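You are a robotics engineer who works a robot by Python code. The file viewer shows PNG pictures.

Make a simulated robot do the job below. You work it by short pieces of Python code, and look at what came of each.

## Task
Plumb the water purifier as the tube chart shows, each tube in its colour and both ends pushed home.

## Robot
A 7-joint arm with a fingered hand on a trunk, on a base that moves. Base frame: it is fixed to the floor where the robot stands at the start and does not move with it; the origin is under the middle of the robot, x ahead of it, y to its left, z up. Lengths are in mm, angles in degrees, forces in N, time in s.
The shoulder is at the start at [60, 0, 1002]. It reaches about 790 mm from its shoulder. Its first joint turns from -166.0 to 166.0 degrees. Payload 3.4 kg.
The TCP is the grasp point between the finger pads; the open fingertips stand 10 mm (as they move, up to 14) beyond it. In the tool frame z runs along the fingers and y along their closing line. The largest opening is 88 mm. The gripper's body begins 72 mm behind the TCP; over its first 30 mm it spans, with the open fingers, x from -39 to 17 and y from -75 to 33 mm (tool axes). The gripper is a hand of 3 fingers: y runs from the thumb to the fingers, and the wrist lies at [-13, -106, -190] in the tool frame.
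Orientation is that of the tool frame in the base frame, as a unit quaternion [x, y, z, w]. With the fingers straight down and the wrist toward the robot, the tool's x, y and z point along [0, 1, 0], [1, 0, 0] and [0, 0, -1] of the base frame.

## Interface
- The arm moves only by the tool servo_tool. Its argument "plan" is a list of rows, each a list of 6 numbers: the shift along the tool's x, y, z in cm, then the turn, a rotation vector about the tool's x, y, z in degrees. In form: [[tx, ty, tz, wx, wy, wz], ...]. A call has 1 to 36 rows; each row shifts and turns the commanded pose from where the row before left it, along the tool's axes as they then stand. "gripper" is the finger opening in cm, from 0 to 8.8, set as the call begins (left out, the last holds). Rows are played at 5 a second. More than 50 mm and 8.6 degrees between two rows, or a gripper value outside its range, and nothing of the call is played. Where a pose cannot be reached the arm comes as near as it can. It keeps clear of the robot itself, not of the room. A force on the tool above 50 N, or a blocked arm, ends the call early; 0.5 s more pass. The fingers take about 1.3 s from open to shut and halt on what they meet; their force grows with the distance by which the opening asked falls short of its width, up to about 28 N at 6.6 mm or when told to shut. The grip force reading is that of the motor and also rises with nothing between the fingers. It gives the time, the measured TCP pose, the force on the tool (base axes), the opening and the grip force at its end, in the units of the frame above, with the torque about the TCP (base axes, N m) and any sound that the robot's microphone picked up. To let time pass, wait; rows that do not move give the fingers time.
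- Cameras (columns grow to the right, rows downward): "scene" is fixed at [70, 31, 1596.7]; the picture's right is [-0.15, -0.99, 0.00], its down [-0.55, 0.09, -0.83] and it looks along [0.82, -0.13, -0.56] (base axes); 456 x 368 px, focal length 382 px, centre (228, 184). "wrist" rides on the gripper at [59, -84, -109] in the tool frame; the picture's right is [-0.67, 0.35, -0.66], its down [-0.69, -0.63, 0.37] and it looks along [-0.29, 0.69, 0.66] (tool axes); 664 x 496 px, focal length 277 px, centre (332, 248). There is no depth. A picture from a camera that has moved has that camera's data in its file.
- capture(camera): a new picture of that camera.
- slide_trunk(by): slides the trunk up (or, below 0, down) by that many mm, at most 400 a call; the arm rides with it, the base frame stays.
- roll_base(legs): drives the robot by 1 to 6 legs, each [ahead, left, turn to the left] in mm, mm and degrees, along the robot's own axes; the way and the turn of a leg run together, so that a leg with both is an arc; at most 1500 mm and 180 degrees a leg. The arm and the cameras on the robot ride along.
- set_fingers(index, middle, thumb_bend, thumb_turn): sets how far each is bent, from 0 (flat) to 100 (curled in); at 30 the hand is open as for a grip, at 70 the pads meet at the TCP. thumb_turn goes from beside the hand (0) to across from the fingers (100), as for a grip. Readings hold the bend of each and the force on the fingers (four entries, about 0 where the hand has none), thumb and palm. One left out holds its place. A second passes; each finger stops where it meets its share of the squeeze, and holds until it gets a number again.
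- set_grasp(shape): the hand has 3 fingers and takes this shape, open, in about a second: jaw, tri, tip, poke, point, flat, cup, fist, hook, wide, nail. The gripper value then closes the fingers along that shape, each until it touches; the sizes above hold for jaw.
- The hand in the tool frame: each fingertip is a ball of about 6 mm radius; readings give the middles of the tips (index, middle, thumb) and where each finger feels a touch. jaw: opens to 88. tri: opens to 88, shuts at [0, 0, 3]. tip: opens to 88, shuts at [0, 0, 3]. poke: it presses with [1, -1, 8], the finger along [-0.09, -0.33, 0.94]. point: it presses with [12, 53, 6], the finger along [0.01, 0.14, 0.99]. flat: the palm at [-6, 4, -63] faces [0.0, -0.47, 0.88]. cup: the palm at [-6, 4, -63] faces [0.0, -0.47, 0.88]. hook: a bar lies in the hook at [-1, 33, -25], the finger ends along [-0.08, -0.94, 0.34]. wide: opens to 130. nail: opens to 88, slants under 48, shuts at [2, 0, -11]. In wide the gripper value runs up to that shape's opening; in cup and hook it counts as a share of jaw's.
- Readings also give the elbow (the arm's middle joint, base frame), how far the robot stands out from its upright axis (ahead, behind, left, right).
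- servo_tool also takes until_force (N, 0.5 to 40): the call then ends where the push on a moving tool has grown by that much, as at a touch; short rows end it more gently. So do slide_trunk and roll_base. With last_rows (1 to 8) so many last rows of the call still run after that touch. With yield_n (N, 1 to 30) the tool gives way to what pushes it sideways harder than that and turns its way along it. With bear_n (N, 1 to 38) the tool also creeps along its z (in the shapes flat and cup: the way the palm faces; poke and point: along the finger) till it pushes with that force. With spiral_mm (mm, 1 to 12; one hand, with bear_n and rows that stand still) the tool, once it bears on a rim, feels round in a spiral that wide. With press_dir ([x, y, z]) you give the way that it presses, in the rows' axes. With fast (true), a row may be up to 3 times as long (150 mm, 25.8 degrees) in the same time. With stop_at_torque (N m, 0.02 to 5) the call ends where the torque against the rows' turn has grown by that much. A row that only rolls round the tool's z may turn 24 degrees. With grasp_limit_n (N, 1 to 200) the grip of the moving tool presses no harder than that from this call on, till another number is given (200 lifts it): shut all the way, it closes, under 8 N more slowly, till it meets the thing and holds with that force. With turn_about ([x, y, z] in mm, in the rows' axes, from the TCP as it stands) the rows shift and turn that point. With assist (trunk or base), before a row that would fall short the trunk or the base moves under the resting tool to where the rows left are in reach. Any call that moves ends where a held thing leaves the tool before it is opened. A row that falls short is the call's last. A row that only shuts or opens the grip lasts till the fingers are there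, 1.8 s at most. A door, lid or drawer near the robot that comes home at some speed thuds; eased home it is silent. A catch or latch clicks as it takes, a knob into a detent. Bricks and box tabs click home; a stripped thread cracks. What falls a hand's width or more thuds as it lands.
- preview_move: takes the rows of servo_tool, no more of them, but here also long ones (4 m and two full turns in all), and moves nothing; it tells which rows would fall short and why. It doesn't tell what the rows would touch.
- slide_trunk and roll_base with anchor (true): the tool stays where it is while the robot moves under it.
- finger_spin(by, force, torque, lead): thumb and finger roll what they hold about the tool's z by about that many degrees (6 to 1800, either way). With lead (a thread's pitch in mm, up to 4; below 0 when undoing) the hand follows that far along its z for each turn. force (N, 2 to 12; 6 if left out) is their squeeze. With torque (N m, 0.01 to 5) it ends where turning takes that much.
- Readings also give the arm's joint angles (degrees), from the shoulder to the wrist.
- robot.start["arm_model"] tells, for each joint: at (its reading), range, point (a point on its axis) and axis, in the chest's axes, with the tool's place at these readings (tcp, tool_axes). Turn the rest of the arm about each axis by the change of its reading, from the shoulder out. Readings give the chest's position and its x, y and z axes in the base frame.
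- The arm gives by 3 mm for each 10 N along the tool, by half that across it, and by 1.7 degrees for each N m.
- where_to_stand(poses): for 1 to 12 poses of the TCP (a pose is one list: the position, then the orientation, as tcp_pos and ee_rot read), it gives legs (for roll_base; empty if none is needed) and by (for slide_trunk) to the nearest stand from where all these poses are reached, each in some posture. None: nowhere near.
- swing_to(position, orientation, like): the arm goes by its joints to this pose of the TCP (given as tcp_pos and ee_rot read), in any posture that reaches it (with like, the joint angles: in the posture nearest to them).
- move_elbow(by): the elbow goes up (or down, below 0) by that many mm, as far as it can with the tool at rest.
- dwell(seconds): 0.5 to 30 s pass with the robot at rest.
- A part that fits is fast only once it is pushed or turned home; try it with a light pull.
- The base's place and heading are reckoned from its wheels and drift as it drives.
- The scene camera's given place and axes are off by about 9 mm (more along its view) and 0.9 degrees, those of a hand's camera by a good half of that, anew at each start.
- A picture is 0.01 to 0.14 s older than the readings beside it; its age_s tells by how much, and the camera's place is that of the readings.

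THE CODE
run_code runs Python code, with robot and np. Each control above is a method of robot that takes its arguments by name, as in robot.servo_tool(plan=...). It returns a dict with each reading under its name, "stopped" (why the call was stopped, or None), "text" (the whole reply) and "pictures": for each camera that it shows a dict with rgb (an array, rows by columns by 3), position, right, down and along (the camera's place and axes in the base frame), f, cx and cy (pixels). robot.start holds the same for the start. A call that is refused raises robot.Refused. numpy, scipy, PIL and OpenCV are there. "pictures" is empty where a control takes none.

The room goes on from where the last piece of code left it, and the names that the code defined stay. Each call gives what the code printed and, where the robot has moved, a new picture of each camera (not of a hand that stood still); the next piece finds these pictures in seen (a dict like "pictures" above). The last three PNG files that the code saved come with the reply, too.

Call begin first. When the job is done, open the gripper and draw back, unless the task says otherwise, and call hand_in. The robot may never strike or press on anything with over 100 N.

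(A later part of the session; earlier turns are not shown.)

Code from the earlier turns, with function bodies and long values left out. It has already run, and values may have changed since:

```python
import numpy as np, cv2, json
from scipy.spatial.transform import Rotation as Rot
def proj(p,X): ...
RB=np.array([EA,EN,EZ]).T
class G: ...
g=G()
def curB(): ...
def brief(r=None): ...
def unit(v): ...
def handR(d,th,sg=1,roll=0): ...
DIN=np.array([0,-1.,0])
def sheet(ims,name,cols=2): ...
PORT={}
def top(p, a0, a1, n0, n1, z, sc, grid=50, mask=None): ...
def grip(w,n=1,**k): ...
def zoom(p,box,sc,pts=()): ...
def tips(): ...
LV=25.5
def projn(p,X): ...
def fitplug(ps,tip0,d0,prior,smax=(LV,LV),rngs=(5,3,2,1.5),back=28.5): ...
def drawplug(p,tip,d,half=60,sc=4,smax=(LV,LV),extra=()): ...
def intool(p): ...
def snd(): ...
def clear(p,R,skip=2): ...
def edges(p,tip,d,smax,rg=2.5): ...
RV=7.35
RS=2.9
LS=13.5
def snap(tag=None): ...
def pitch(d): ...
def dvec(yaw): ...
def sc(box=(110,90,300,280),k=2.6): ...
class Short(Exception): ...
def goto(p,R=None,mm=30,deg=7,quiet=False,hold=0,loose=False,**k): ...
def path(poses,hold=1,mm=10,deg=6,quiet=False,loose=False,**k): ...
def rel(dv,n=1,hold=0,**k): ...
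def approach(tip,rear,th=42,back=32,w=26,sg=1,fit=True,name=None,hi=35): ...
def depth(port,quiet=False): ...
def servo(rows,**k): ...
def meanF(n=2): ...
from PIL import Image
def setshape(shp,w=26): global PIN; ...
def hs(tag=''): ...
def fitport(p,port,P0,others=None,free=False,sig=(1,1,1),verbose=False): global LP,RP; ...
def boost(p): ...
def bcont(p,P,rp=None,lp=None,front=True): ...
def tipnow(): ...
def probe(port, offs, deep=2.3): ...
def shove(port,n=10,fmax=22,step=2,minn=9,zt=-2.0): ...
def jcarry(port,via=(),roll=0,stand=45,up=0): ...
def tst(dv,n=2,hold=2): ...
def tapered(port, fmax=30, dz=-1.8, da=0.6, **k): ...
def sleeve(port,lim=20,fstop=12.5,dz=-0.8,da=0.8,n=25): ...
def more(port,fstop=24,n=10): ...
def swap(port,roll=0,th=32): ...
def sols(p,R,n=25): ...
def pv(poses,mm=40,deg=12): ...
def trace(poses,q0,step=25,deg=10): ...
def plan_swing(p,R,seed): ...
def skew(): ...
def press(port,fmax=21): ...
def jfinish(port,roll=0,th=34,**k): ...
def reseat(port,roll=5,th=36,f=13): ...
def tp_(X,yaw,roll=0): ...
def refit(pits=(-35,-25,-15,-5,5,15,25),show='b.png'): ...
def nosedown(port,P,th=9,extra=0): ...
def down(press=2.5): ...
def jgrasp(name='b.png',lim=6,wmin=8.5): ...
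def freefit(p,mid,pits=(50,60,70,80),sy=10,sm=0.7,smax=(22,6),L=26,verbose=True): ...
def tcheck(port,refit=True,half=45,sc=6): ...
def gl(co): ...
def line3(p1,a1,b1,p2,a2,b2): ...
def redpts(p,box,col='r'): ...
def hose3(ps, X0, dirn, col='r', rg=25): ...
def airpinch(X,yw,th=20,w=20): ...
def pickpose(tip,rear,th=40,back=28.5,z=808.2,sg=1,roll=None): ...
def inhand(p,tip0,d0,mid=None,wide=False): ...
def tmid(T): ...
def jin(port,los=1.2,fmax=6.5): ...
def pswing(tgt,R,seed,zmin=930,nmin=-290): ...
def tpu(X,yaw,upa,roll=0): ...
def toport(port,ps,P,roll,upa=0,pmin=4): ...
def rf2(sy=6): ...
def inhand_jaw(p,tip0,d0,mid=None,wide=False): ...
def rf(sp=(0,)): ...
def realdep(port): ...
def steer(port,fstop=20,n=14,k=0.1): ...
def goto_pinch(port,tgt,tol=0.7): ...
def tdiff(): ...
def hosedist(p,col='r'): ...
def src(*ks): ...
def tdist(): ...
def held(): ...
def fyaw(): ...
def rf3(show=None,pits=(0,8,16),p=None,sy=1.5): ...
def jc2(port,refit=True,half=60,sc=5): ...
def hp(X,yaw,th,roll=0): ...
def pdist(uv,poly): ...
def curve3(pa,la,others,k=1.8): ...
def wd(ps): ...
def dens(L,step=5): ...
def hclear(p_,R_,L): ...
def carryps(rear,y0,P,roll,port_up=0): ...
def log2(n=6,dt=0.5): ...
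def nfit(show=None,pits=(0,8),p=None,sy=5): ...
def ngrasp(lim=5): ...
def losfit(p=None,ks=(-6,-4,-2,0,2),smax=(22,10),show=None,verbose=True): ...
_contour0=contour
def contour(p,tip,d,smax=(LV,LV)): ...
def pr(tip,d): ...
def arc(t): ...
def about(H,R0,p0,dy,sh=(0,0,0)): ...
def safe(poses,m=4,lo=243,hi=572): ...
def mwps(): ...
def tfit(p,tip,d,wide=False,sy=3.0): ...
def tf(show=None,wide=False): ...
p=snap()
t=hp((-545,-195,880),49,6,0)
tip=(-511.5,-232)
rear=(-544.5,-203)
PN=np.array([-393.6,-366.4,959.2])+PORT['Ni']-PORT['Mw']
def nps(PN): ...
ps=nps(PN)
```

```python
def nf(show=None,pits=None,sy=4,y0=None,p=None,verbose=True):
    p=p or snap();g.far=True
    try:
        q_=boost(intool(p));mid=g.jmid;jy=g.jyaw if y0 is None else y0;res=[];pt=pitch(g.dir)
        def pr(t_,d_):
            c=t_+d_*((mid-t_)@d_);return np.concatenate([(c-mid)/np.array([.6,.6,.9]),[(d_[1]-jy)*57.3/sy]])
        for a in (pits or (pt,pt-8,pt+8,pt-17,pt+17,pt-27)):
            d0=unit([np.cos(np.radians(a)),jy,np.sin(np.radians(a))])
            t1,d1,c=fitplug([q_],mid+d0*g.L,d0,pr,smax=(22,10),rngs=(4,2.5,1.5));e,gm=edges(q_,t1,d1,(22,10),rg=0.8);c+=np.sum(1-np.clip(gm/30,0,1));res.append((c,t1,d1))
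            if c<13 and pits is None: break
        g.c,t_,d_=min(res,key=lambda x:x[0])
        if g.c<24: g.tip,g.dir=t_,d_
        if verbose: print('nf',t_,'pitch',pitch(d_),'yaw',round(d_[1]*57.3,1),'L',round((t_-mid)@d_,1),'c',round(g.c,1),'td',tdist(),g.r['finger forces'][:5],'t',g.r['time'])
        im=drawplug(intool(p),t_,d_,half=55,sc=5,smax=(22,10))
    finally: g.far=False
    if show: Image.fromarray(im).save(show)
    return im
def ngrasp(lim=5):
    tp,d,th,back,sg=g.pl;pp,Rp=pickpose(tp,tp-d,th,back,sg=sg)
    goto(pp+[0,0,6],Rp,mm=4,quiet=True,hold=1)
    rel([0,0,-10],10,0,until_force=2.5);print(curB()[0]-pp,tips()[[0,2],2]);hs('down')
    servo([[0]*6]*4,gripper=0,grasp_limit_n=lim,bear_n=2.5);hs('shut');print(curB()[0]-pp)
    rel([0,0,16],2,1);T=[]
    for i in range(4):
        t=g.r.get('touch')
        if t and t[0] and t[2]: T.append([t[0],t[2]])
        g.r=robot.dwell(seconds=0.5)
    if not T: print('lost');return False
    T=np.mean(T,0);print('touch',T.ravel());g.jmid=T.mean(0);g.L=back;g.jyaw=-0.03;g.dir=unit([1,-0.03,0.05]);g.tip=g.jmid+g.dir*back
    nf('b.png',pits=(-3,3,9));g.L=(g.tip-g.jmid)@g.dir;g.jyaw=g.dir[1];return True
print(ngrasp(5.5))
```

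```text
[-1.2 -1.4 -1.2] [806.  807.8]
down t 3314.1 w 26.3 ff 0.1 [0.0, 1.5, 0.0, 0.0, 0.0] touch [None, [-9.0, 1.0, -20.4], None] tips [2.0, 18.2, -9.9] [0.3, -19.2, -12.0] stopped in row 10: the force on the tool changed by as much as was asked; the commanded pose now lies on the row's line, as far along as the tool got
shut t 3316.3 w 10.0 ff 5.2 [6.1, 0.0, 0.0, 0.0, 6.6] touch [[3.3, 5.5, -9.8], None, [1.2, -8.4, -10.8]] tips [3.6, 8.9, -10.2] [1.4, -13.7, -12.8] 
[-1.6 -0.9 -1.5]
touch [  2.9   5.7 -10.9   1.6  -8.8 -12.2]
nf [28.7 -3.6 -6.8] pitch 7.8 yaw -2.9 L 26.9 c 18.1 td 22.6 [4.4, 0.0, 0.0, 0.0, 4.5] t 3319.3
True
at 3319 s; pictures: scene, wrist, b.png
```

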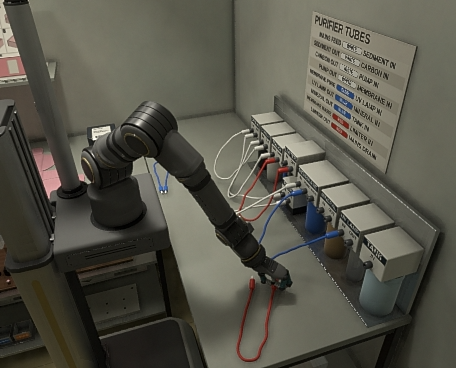

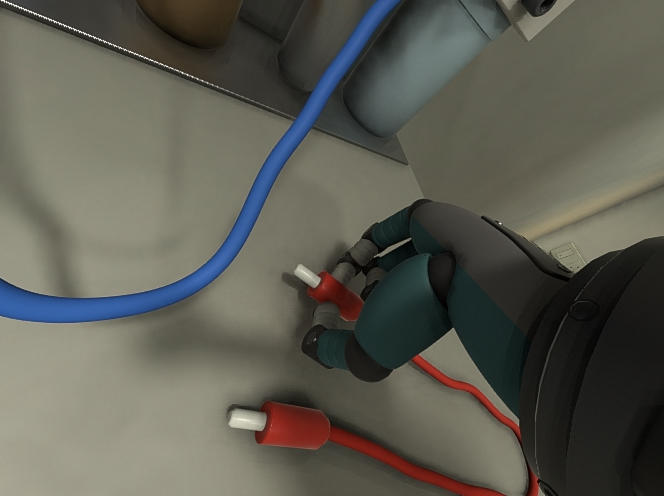

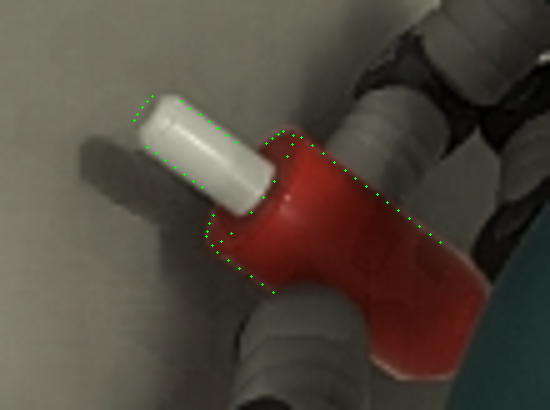

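```python
ps=nps(PN)
path(safe(ps[:3],2),mm=10,deg=4,hold=1,quiet=True);im1=nf(sy=5)
path(safe(ps[3:],2),mm=8,deg=3,hold=1,quiet=True);im2=nf(sy=5);brief()
print(fitport(g.last,'Ni',PN,sig=(2,2,2),verbose=True)[0]);sheet([im1,im2],'a.png',2)
```

```text
nf [ 28.7  -3.5 -12. ] pitch -3.8 yaw -3.2 L 26.5 c 11.5 td 23.7 [4.4, 0.0, 0.0, 0.1, 4.4] t 3324.2
nf [28.7 -1.6 -9.9] pitch 1.0 yaw 0.7 L 26.5 c 16.6 td 23.7 [4.4, 0.1, 0.1, 0.0, 4.4] t 3326.2
t 3326.2 B [-450.8 -314.7  939.3] F [ 0.5 -1.5 -0.6] w 9.1 ff 5.7 q [ 44.  36.  38. 104. 105. -54. -45.] 
fitport ['Ni', 'Mw', 'No'] [-449.9 -366.5  957.3] [0.1 0. ] 12.4 77 of 78
[-449.9 -366.5  957.3]
at 3327 s; pictures: scene, wrist, a.png
```

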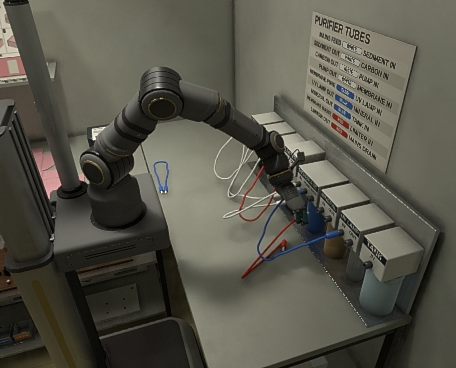

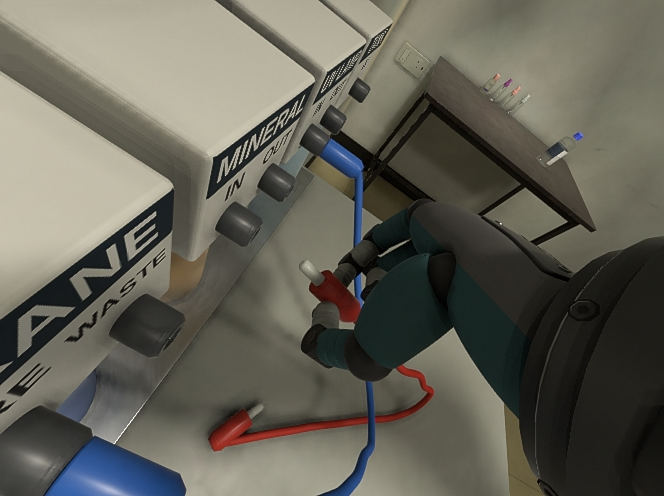

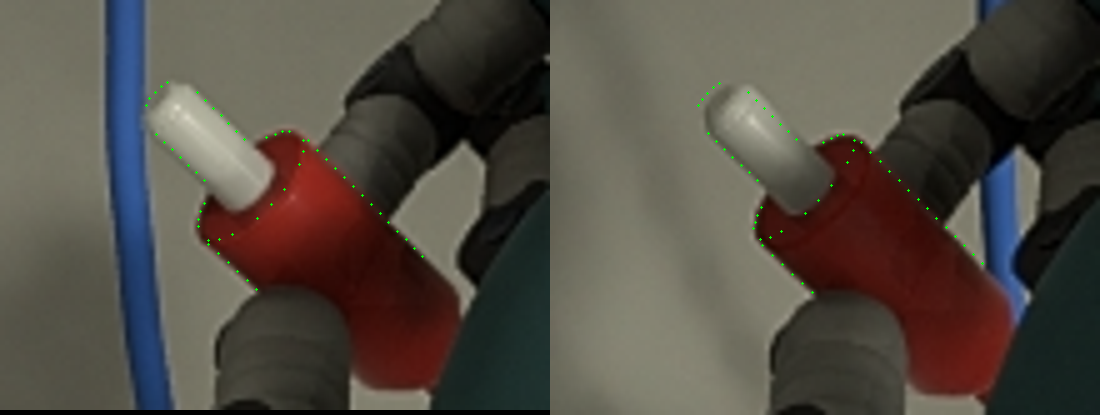

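```python
def contour(p,tip,d,smax=(LV,LV)):
    P,N=_contour0(p,tip,d,smax)
    if not getattr(g,'far',False): return P,N
    v=unit(tip-d*15-p['position']);u=unit(np.cross(d,v));w=np.cross(u,d)
    if (u@p['down'])>0: u=-u
    E=[np.sin(ph)*u+np.cos(ph)*w for ph in np.radians([-72,-62,-52,-42,42,52,62,72])]
    B=[np.sin(ph)*u-np.cos(ph)*w for ph in np.radians([-45,-27,-9,9,27,45])]
    return np.vstack([P[:-9],[tip-d*(LS+0.2)+e*(RV-0.2) for e in E],[tip-d*LS+e*RS for e in B]]),np.vstack([N[:-9],[unit(d+0.5*(e@u)*u) for e in E],[d for e in B]])
p=snap();ims=[]
for y0 in (-0.16,-0.08,0.0):
    ims.append(nf(p=p,pits=(-14,-7,0),sy=20,y0=y0))
sheet(ims,'a.png',3)
```

```text
nf [ 28.5  -5.5 -14.8] pitch -9.4 yaw -7.5 L 26.7 c 9.6 td 23.7 [4.4, 0.1, 0.1, 0.0, 4.4] t 3326.2
nf [ 28.5  -5.5 -14.8] pitch -9.4 yaw -7.5 L 26.7 c 9.6 td 23.7 [4.4, 0.1, 0.1, 0.0, 4.4] t 3326.2
nf [ 28.4  -5.6 -14.9] pitch -10.1 yaw -8.0 L 26.7 c 10.1 td 23.7 [4.4, 0.1, 0.1, 0.0, 4.4] t 3326.2
at 3328 s; pictures: a.png
```

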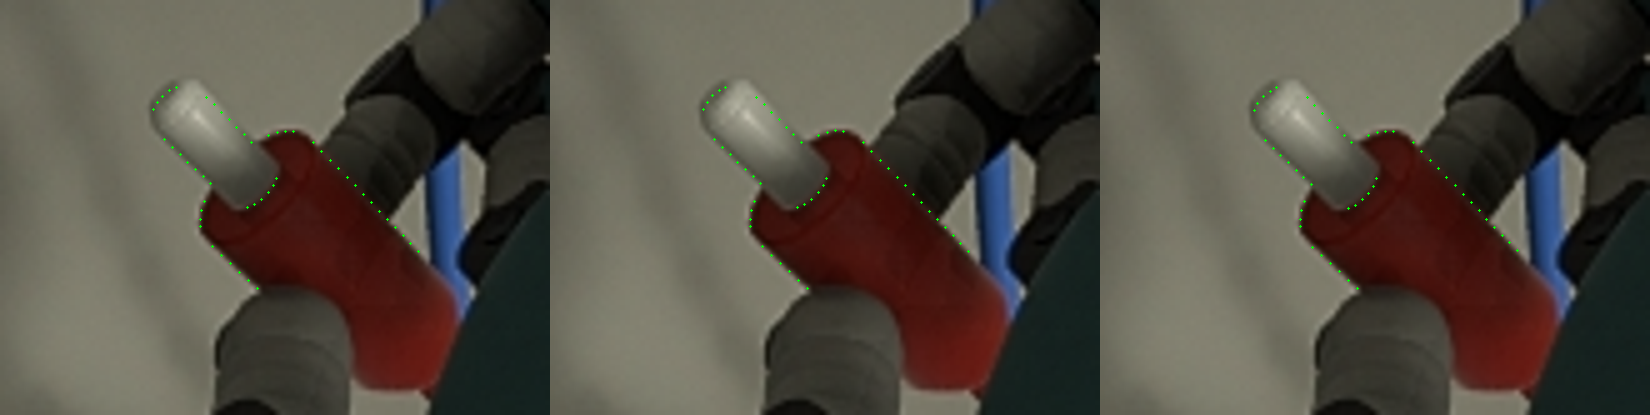

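```python
g.jyaw=np.sin(np.radians(-7));g.P=np.array([-449.9,-366.4,958.0]);g.P0=g.P.copy()
def nc(port,refit=True,half=60,sc=5,sy=3):
    p=snap()
    if refit: nf(p=p,sy=sy,verbose=False)
    P_,x,cp=fitport(p,port,g.P0,sig=(1.5,1.5,1.5))
    if cp>22: P_=g.P
    t,R=p['tool'];tip=t+R@g.tip;F=np.array(g.r.get('mean force',g.r['force']))@RB
    g.P=P_;g.off=tip-P_;g.F=F;g.goff=t+R@g.jmid-P_
    print('off',g.off,'dir',(R@g.dir*57.3)[[0,2]],'grip',g.goff,'| pitch',pitch(g.dir),'yaw',round(g.dir[1]*57.3,1),'c',round(g.c,1),'| P',P_,round(cp,1),'| F',F,'ff',g.r['finger forces'][:5:4],tdist(),snd() or '')
    cc=proj(p,tip-R@g.dir*6);box=(int(cc[0]-half),int(cc[1]-half*0.7),int(cc[0]+half),int(cc[1]+half*0.7));im=zoom(p,box,sc)
    im=np.clip(255*(im/255.)**0.7,0,255).astype(np.uint8).copy();g.far=True
    for uv in (projn(p,contour(p,tip,R@g.dir,(20,4))[0])+0.5-box[:2])*sc-0.5: cv2.circle(im,(int(round(uv[0])),int(round(uv[1]))),1,(0,255,0),-1)
    g.far=False
    for uv in (projn(p,g.pX)+0.5-box[:2])*sc-0.5: cv2.circle(im,(int(round(uv[0])),int(round(uv[1]))),1,(255,0,255),-1)
    return im
R=handR(dvec(-7),10,1,5);ims=[]
goto(g.P+[0,10,0]-R@g.tip,R,mm=6,deg=3,hold=1,quiet=True);ims.append(nc('Ni'))
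rel(np.array([0.5,4,0.5])-g.off,2,1);ims.append(nc('Ni'))
rel((np.array([0.5,2,0.5])-g.off)*0.8,1,1);ims.append(nc('Ni'));sheet(ims,'a.png',3)
```

```text
off [-0.5  9.4  1.8] dir [-2.9 20.6] grip [ 0.  34.7 -7.3] | pitch -10.5 yaw -5.5 c 7.8 | P [-450.6 -364.2  959.4] 5.8 | F [-0.3  0.1  0. ] ff [4.4, 4.3] 23.7 
off [0.2 4.4 0.5] dir [-3.1 21.6] grip [ 0.8 29.5 -8.9] | pitch -11.5 yaw -5.3 c 7.7 | P [-450.3 -365.2  957.3] 7.0 | F [ 0.3  1.1 -0.8] ff [4.3, 4.4] 23.7 
off [0.7 3.3 0.4] dir [-2.9 21.8] grip [ 1.3 28.2 -9.3] | pitch -11.8 yaw -5.6 c 8.5 | P [-449.6 -365.7  958. ] 5.6 | F [-0.7  0.9 -1.7] ff [4.7, 4.6] 24.3
at 3333 s; pictures: scene, wrist, a.png
```

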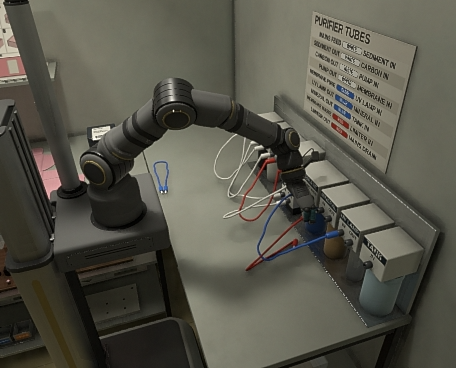

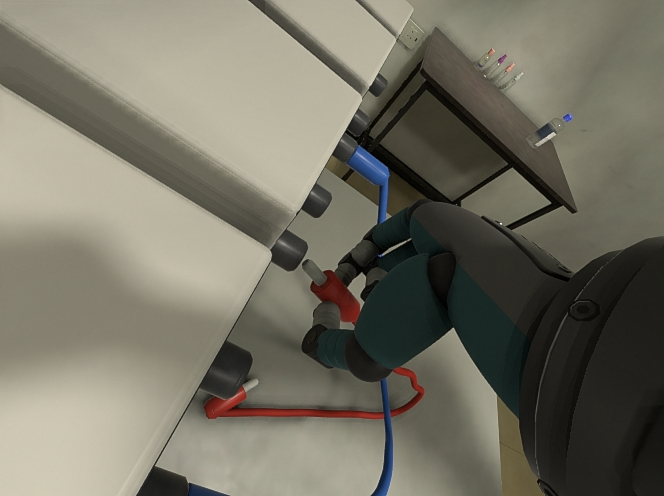

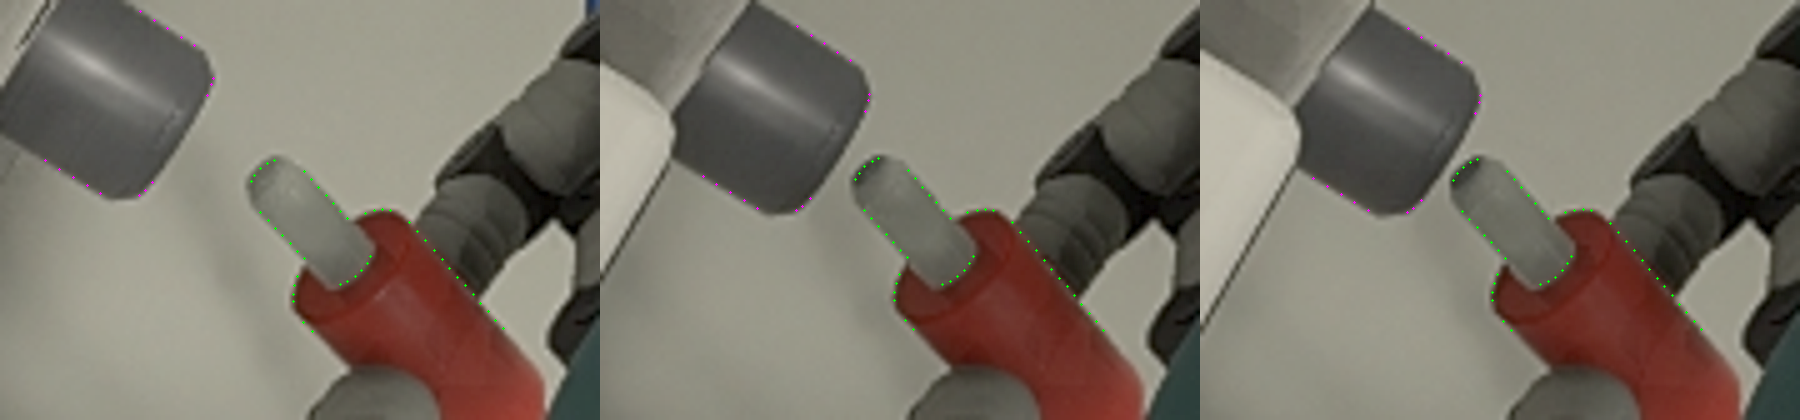

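```python
ims=[]
for i in range(7):
    rel([0,-1.2,0],1,2);ims.append(nc('Ni',refit=False))
    if g.F[1]>2.3 or g.off[1]<-3.5: break
sheet(ims[-6:],'a.png',3)
```

```text
off [0.4 1.8 1.6] dir [-2.9 21.8] grip [ 1.  26.7 -8.1] | pitch -11.8 yaw -5.6 c 8.5 | P [-450.4 -365.6  958.6] 7.2 | F [-0.2  0.2  0.1] ff [4.6, 4.6] 24.3 
off [0.5 0.8 1.6] dir [-2.9 21.8] grip [ 1.1 25.7 -8.1] | pitch -11.8 yaw -5.6 c 8.5 | P [-449.6 -364.7  959.2] 5.8 | F [-0.1 -0.4 -0.4] ff [4.6, 4.6] 24.3 
off [ 0.1 -0.8  1.1] dir [-2.9 21.8] grip [ 0.7 24.  -8.6] | pitch -11.8 yaw -5.6 c 8.5 | P [-449.9 -365.2  957.8] 5.2 | F [ 0.1 -0.7 -0.8] ff [4.6, 4.6] 24.3 
off [ 0.2 -1.7  1.5] dir [-2.9 21.8] grip [ 0.8 23.2 -8.2] | pitch -11.8 yaw -5.6 c 8.5 | P [-450.2 -365.3  958.4] 5.8 | F [-0.1 -0.  -0.2] ff [4.8, 4.9] 22.9 
off [ 0.7 -2.5  0.7] dir [-2.9 21.8] grip [ 1.3 22.3 -9. ] | pitch -11.8 yaw -5.6 c 8.5 | P [-450.5 -364.5  959.7] 6.0 | F [-0.6  1.2 -0.4] ff [5.4, 4.9] 22.7 
off [ 0.3 -2.7  1.2] dir [-2.9 21.8] grip [ 0.9 22.1 -8.5] | pitch -11.8 yaw -5.6 c 8.5 | P [-450.5 -364.5  959.6] 5.1 | F [-0.1  2.6 -2. ] ff [5.4, 4.9] 22.7
at 3339 s; pictures: scene, wrist, a.png
```

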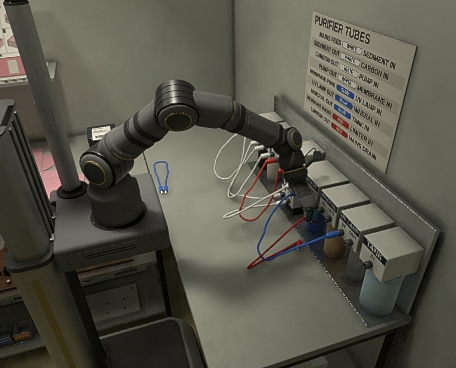

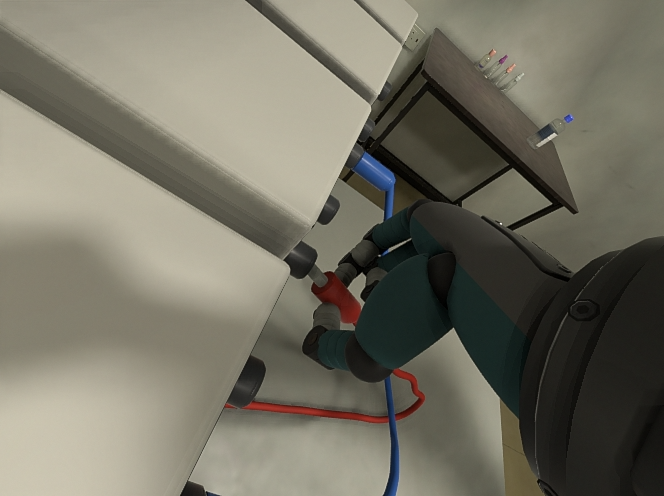

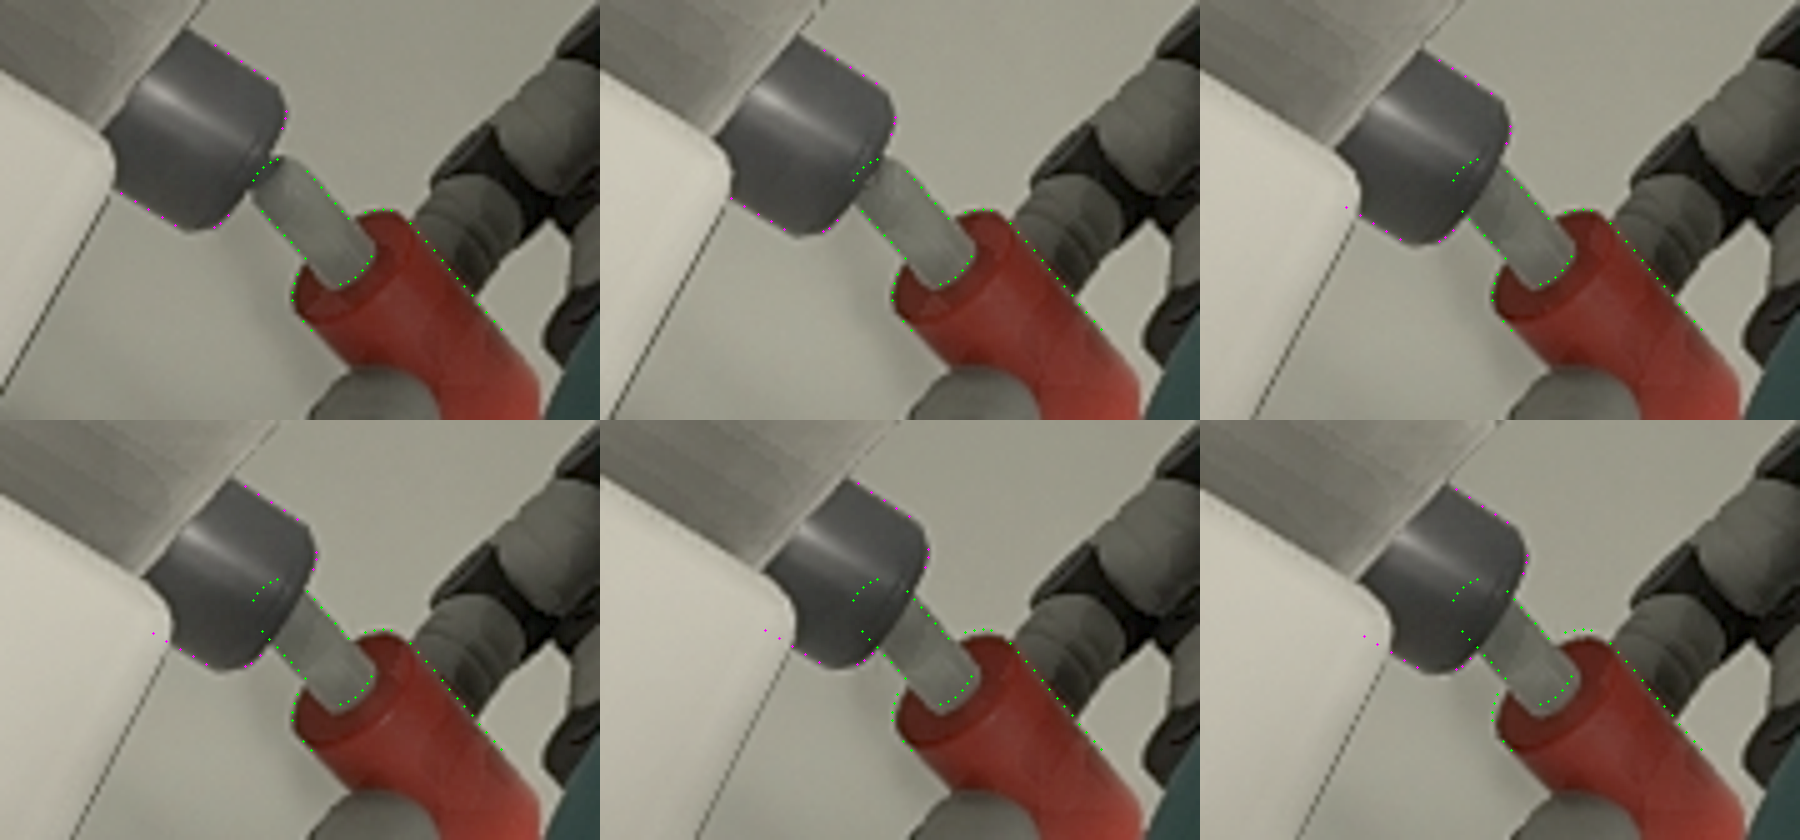

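```python
def npivot(port,zend=0.3,fn=2.0,n=8):
    ims=[]
    for i in range(n):
        dz=min(2.0,zend-g.goff[2])
        if dz<0.4: break
        dn=dz*max(0,-g.goff[2]-dz/2)/25+np.clip((g.F[1]-fn)*0.3,-0.7,0.6)
        rel([np.clip(g.F[0]*0.2+(0.4-g.goff[0])*0.2,-0.4,0.4),dn,dz],1,2);ims.append(nc(port,refit=False))
        if not held() or np.linalg.norm(g.F)>6.5: break
    return ims
ims=npivot('Ni');sheet(ims[-6:],'a.png',3)
```

```text
off [-0.3 -2.5  3.2] dir [-3.  21.8] grip [ 0.4 22.3 -6.5] | pitch -11.8 yaw -5.6 c 8.5 | P [-450.3 -364.8  958.2] 8.6 | F [-0.3  2.5 -1.7] ff [5.2, 4.9] 22.7 
off [-0.3 -1.9  5.8] dir [-3.  21.8] grip [ 0.4 22.9 -3.9] | pitch -11.8 yaw -5.6 c 8.5 | P [-449.7 -364.   958.2] 8.2 | F [-0.8  2.5 -2.2] ff [5.1, 4.6] 22.7 
off [ 0.2 -1.6  7. ] dir [-3.  21.8] grip [ 0.9 23.2 -2.7] | pitch -11.8 yaw -5.6 c 8.5 | P [-450.8 -365.5  958.9] 5.9 | F [ 0.   2.1 -1.6] ff [4.4, 4.5] 23.0 
off [ 0.4 -1.5  9.3] dir [-3.  21.8] grip [ 1.1 23.3 -0.4] | pitch -11.8 yaw -5.6 c 8.5 | P [-450.  -364.5  957.9] 6.8 | F [ 0.7  2.5 -2. ] ff [4.3, 4.4] 22.4 
off [-0.6 -1.6  9.7] dir [-3.  21.8] grip [ 0.1 23.2 -0. ] | pitch -11.8 yaw -5.6 c 8.5 | P [-449.5 -365.   957.6] 7.2 | F [ 0.6  2.  -1.4] ff [4.6, 4.9] 22.1
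at 3348 s; pictures: scene, wrist, a.png
```

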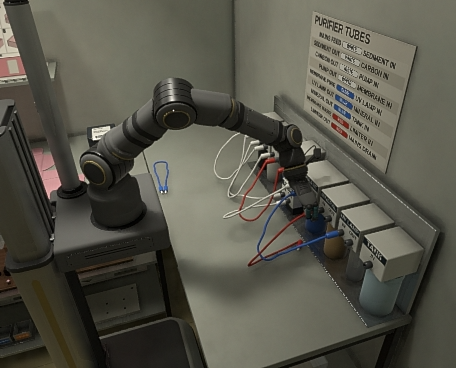

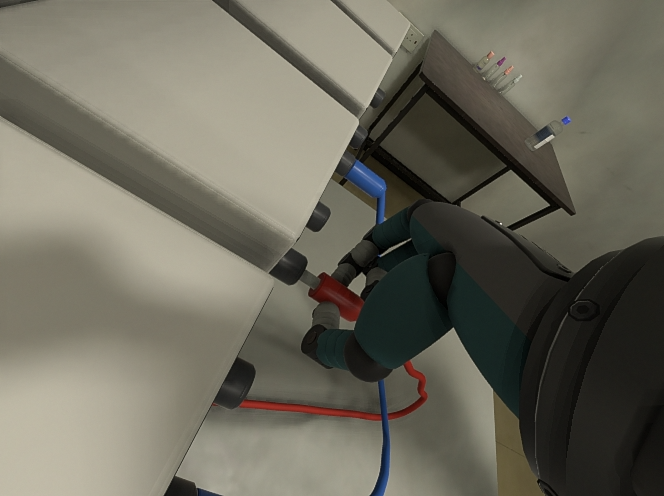

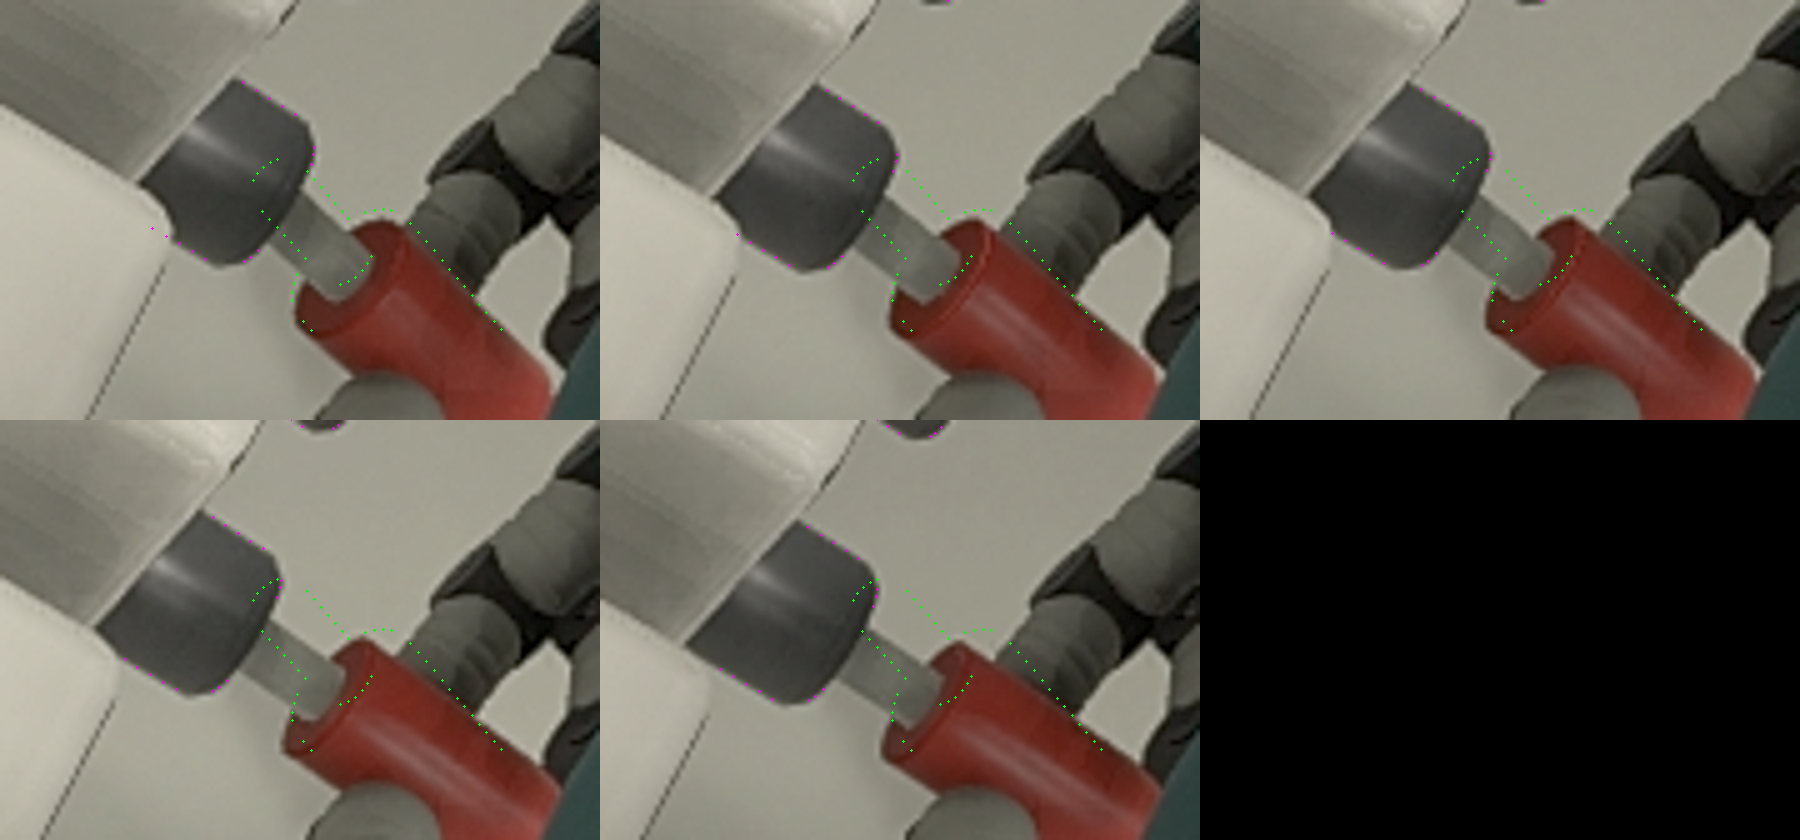

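```python
def npush(port,fmax=5.0,gn=18.5,n=8):
    ims=[]
    for i in range(n):
        rel([np.clip(g.F[0]*0.2,-0.4,0.4),-1.2,np.clip((g.F[2]+1.2)*0.2,-0.4,0.4)],1,2);ims.append(nc(port,refit=False))
        if not held() or g.F[1]>fmax or g.goff[1]<gn: break
    return ims
g.dir=unit([1,-0.08,0.15]);g.tip=g.jmid+g.dir*26.3
ims=npush('Ni');sheet(ims[-6:],'a.png',3);g.dep=6;depth('Ni');hs()
```

```text
off [-1.4 -3.4  1.4] dir [-2.9  2.1] grip [-0.1 22.8  0.5] | pitch 8.5 yaw -4.5 c 8.5 | P [-449.6 -365.   957.6] 8.1 | F [ 0.4  3.1 -1.3] ff [4.5, 5.0] 22.1 
off [-1.1 -4.4  1.9] dir [-2.9  2.1] grip [ 0.3 21.8  0.9] | pitch 8.5 yaw -4.5 c 8.5 | P [-449.9 -364.6  958.2] 6.6 | F [ 0.   2.7 -1.7] ff [4.5, 4.8] 22.0 
off [-1.6 -5.8  2. ] dir [-2.7  2. ] grip [-0.4 20.5  1.1] | pitch 8.5 yaw -4.5 c 8.5 | P [-450.1 -364.3  957.8] 4.6 | F [-0.   4.3 -1.7] ff [4.5, 4.8] 22.0 
off [-1.6 -8.2  1.1] dir [-2.7  2. ] grip [-0.3 18.   0.1] | pitch 8.5 yaw -4.5 c 8.5 | P [-450.  -365.1  958.1] 4.6 | F [ 0.4  3.8 -1.2] ff [4.2, 4.4] 22.0 
locate: too few 0
   depth 4.9 lat [-0.3  0.2] dir [-2.6  2.7] c 15.6 F [ 0.4  3.8 -1.2] w 9.1 5.7 
 t 3353.6 w 9.1 ff 5.7 [4.2, 0.0, 0.0, 0.0, 4.4] touch [[1.5, 4.8, -11.5], None, [2.4, -8.7, -10.9]] tips [2.6, 8.3, -9.7] [0.6, -13.7, -11.4]
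at 3356 s; pictures: scene, wrist, a.png
```

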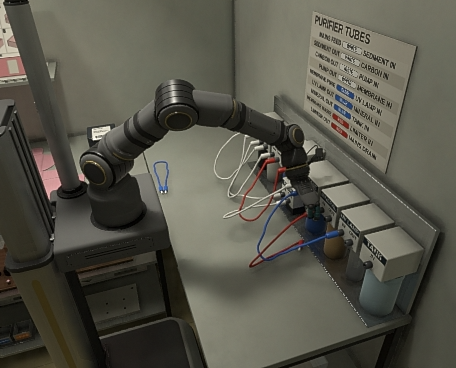

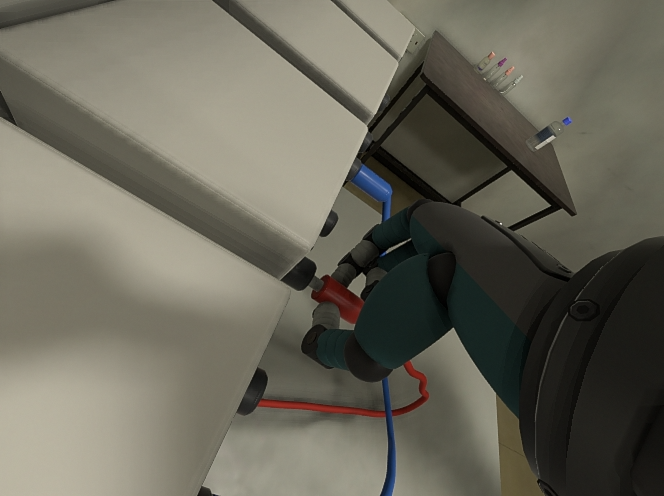

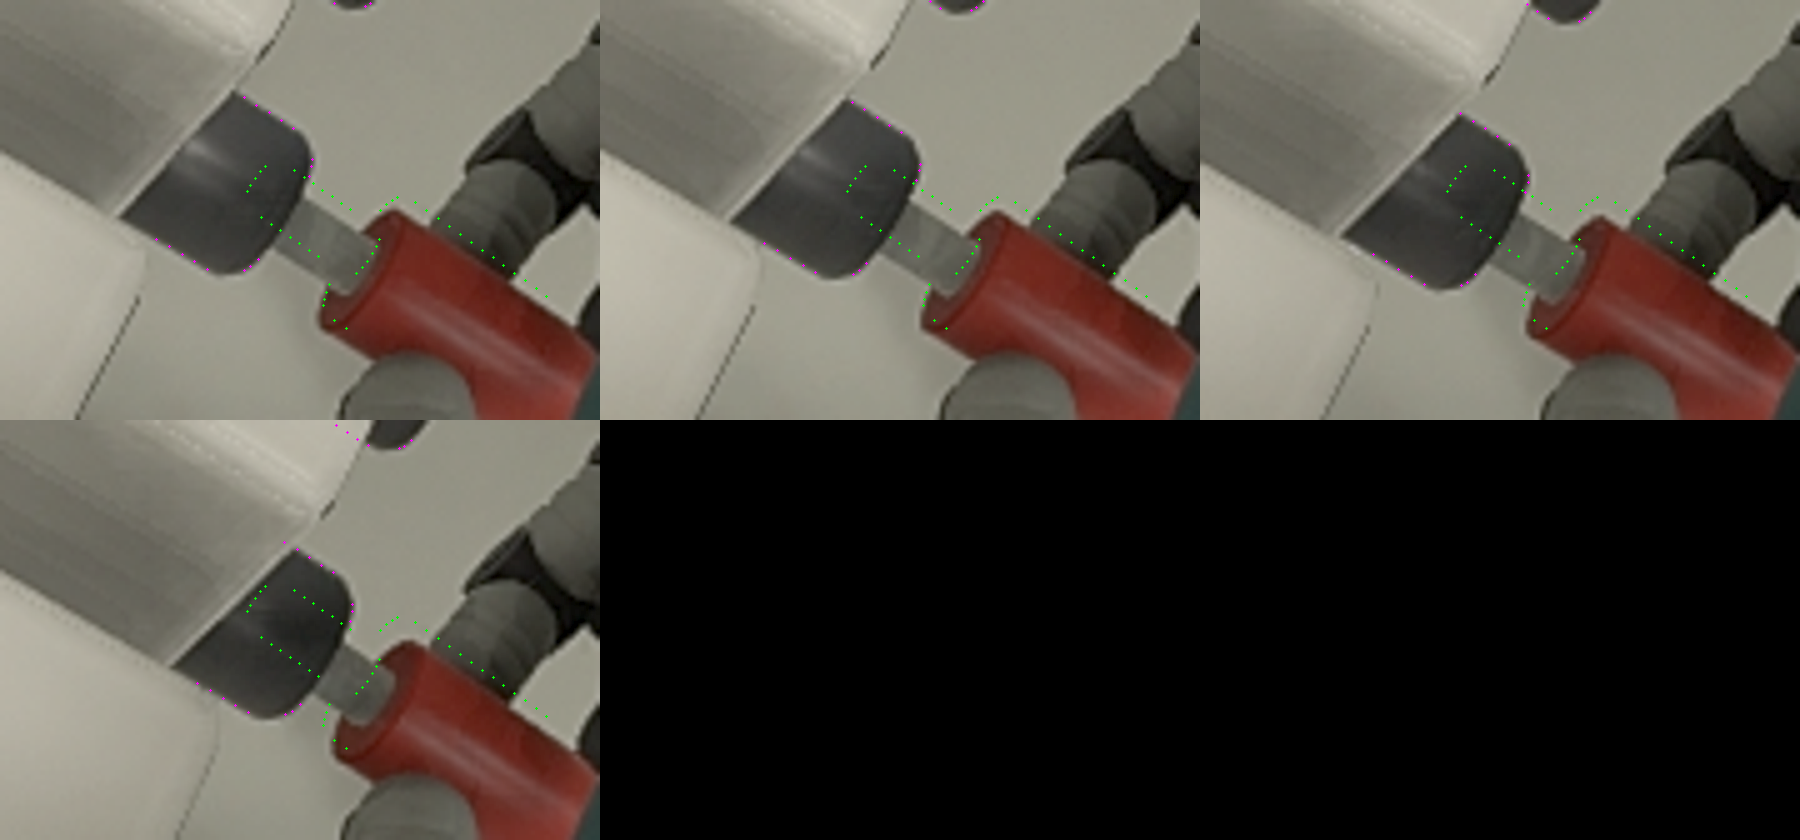

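```python
grip(0,2,grasp_limit_n=8);ims=[]
for i in range(4):
    rel([0,-1.2,0],1,2);depth('Ni');ims.append(g.im)
    if g.dep>6.6 or g.F[1]>6.5 or not held(): break
sheet(ims,'a.png',2);hs()
```

```text
locate: too few 0
   depth 6.1 lat [-0.6  0.3] dir [-1.7  4.5] c 18.1 F [ 0.   2.  -0.1] w 8.1 8.4 
locate: too few 0
   depth 6.6 lat [-0.3  0.2] dir [-2.9  3.8] c 19.8 F [ 0.6  4.  -0.1] w 7.6 8.2 
 t 3364.1 w 7.6 ff 8.2 [7.4, 0.0, 0.0, 0.0, 7.8] touch [[1.7, 5.0, -10.0], None, [0.6, -9.5, -11.5]] tips [3.0, 8.6, -10.7] [0.7, -13.4, -11.0]
at 3365 s; pictures: scene, wrist, a.png
```

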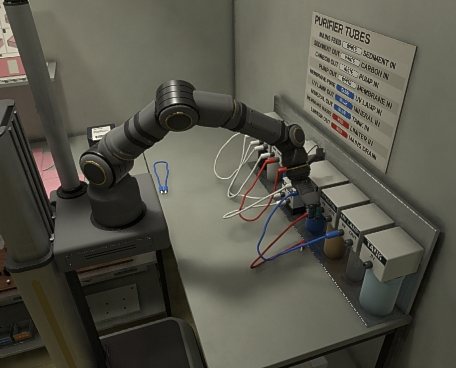

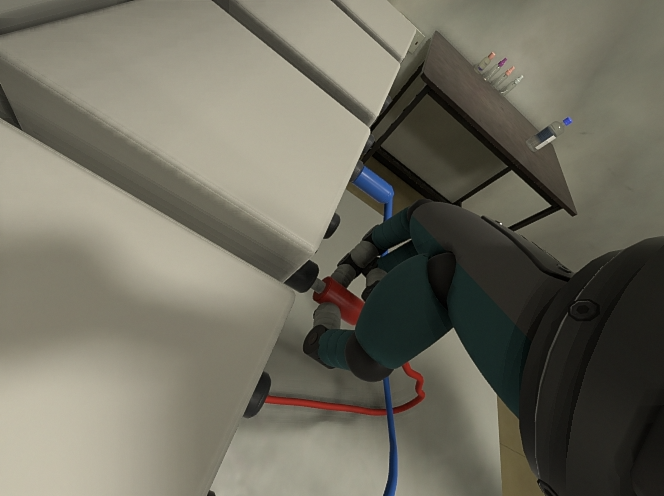

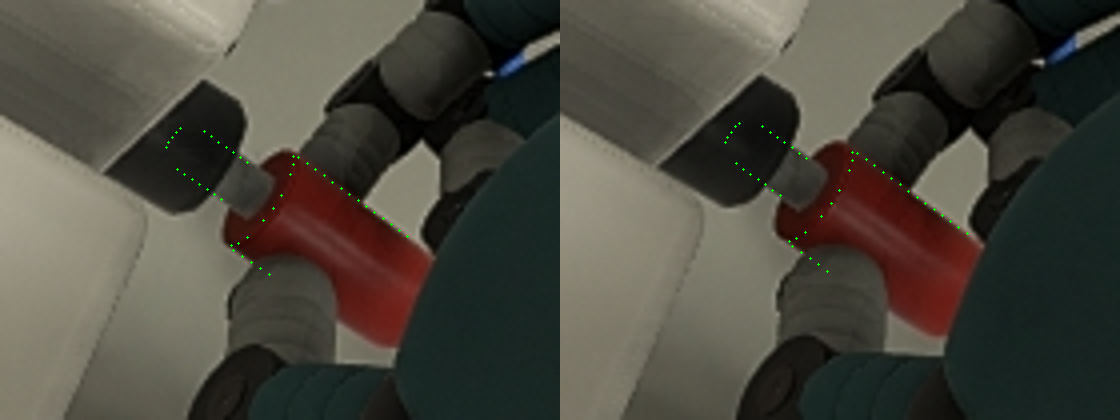

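```python
rel([0,1.2,0],1,1);p0,R0=curB();G=p0+R0@g.jmid
def rollabout(G,p0,R0,ang,sh=(0,0,0)):
    Q=Rot.from_rotvec(DIN*np.radians(ang)).as_matrix();return (G+Q@(p0-G)+sh,Q@R0)
ps=[rollabout(G,p0,R0,a,(0,1.0*a/27,0)) for a in (9,18,27)];pv(ps);path(ps,deg=2.5,hold=2,quiet=True);brief();print(meanF(),tdiff())
g.tip=g.jmid+g.dir*25;g.L=25
rel([0,6,0],4,1);hs();rel([0,8,0],3,1);im=nc('Ni');hs();Image.fromarray(im).save('a.png')
```

```text
every row is in reach
fingertips at the last pose, as now bent (base frame): [[827.0, -301.0, 952.0], [816.0, -287.0, 990.0], [846.0, -299.0, 965.0]]
t 3371.6 B [-444.6 -348.2  947.7] F [ 1.7 -0.9 -1. ] w 7.6 ff 8.3 q [ 54.  52.  50.  77. 133. -65. -76.] 
[-0.  -0.9  0.1] [array([-1.4, -3.5,  0.5]), array([0.5, 5.1, 0. ])]
 t 3374.3 w 7.6 ff 7.7 [8.3, 0.0, 0.1, 0.0, 8.1] touch [[2.1, 5.2, -10.4], None, [1.6, -9.8, -10.8]] tips [3.0, 8.6, -10.7] [1.3, -14.5, -11.3] 
off [-2.4  7.6  5.3] dir [-8.  12.8] grip [-1.1 30.5  0.7] | pitch -4.9 yaw -7.0 c 12.0 | P [-449.8 -365.9  958.1] 4.9 | F [-0.2 -0.1 -0.1] ff [8.6, 8.3] 22.6 
 t 3375.8 w 7.6 ff 8.2 [8.6, 0.0, 0.0, 0.1, 8.3] touch [[2.0, 4.7, -10.1], None, [1.6, -10.0, -11.2]] tips [3.3, 8.7, -9.7] [1.3, -13.9, -11.0]
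at 3377 s; pictures: scene, wrist, a.png
```

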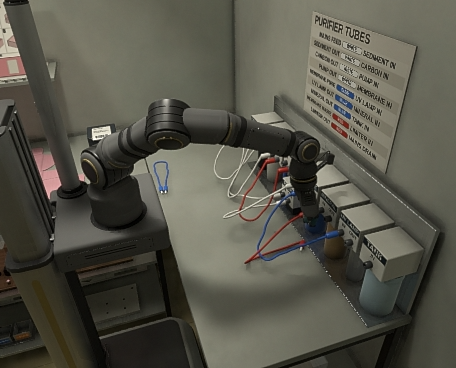

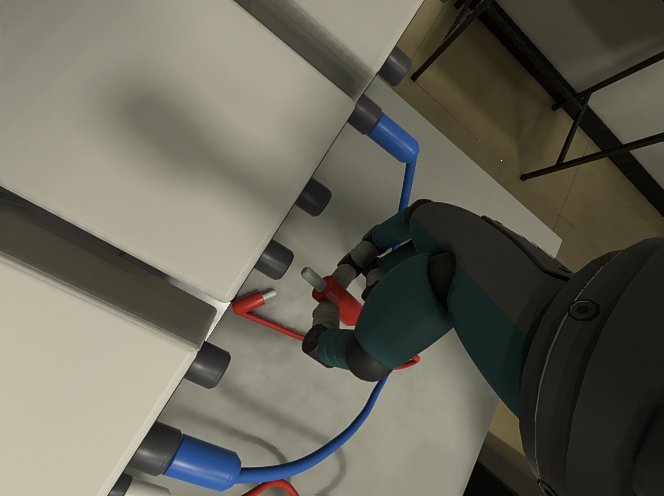

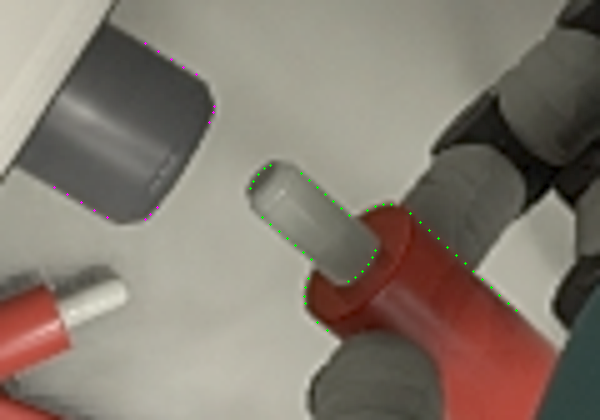

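```python
NS=[((2.5,-33,-10),8.5),((2,-23,-11),7),((1,-42,-30),12),((2.5,24,-13),7.5),((2.5,33,-23),8),((2.5,42,-33),9)]
def nclear(p_,R_,P_,port):
    best=(1e9,)
    for n in g.done:
        c0=P_+PORT[n]-PORT[port]
        for i,(c,rad) in enumerate(NS):
            X=p_+R_@np.array(c,float)-c0;d=np.hypot(max(0,np.hypot(X[0],X[2])-7.35),max(0,X[1]-31,-X[1]))-rad;best=min(best,(round(float(d),1),i,n))
    return best
PM=g.P+PORT['Mw']-PORT['Ni'];print(PM)
for roll in (32,37,42):
    t=tpu(PM+[0,-2,0.5],2,9,roll);print(roll,nclear(*t,PM,'Mw'),clear(*t,skip=5),wd([t]))
ps=[tpu(g.P+[5,16,5],-3,10,34),tpu(PM+[0,16,3],2,9,37),tpu(PM+[0,9,1],2,9,37)];pv(ps)
print([nclear(*t,PM,'Mw') for t in ps])
path(ps,mm=7,deg=3,hold=1,quiet=True);g.P=PM.copy();g.P0=PM.copy();im=nc('Mw');Image.fromarray(im).save('a.png');hs()
```

```text
[-393.5 -365.9  958.1]
32 (3.0, 0, 'Mp') (21.9, 7, 20) [485]
37 (5.5, 0, 'Mp') (18.2, 7, 20) [491]
42 (8.1, 0, 'Mp') (14.8, 7, 20) [498]
every row is in reach
fingertips at the last pose, as now bent (base frame): [[879.0, -278.0, 949.0], [862.0, -269.0, 986.0], [896.0, -273.0, 964.0]]
[(37.5, 5, 'Ui'), (9.2, 0, 'Mp'), (5.9, 0, 'Mp')]
off [-3.6 10.8  3.3] dir [-6.5 16.4] grip [-2.9 32.9 -2.7] | pitch -15.8 yaw -5.2 c 12.7 | P [-392.4 -365.1  958.6] 2.9 | F [ 0.7  0.7 -0.7] ff [8.6, 8.2] 22.6 
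 t 3383.3 w 7.6 ff 8.0 [8.6, 0.0, 0.0, 0.1, 8.2] touch [[2.3, 5.3, -10.3], None, [2.1, -8.2, -10.9]] tips [3.3, 8.7, -9.7] [1.3, -13.9, -11.0]
at 3384 s; pictures: scene, wrist, a.png
```

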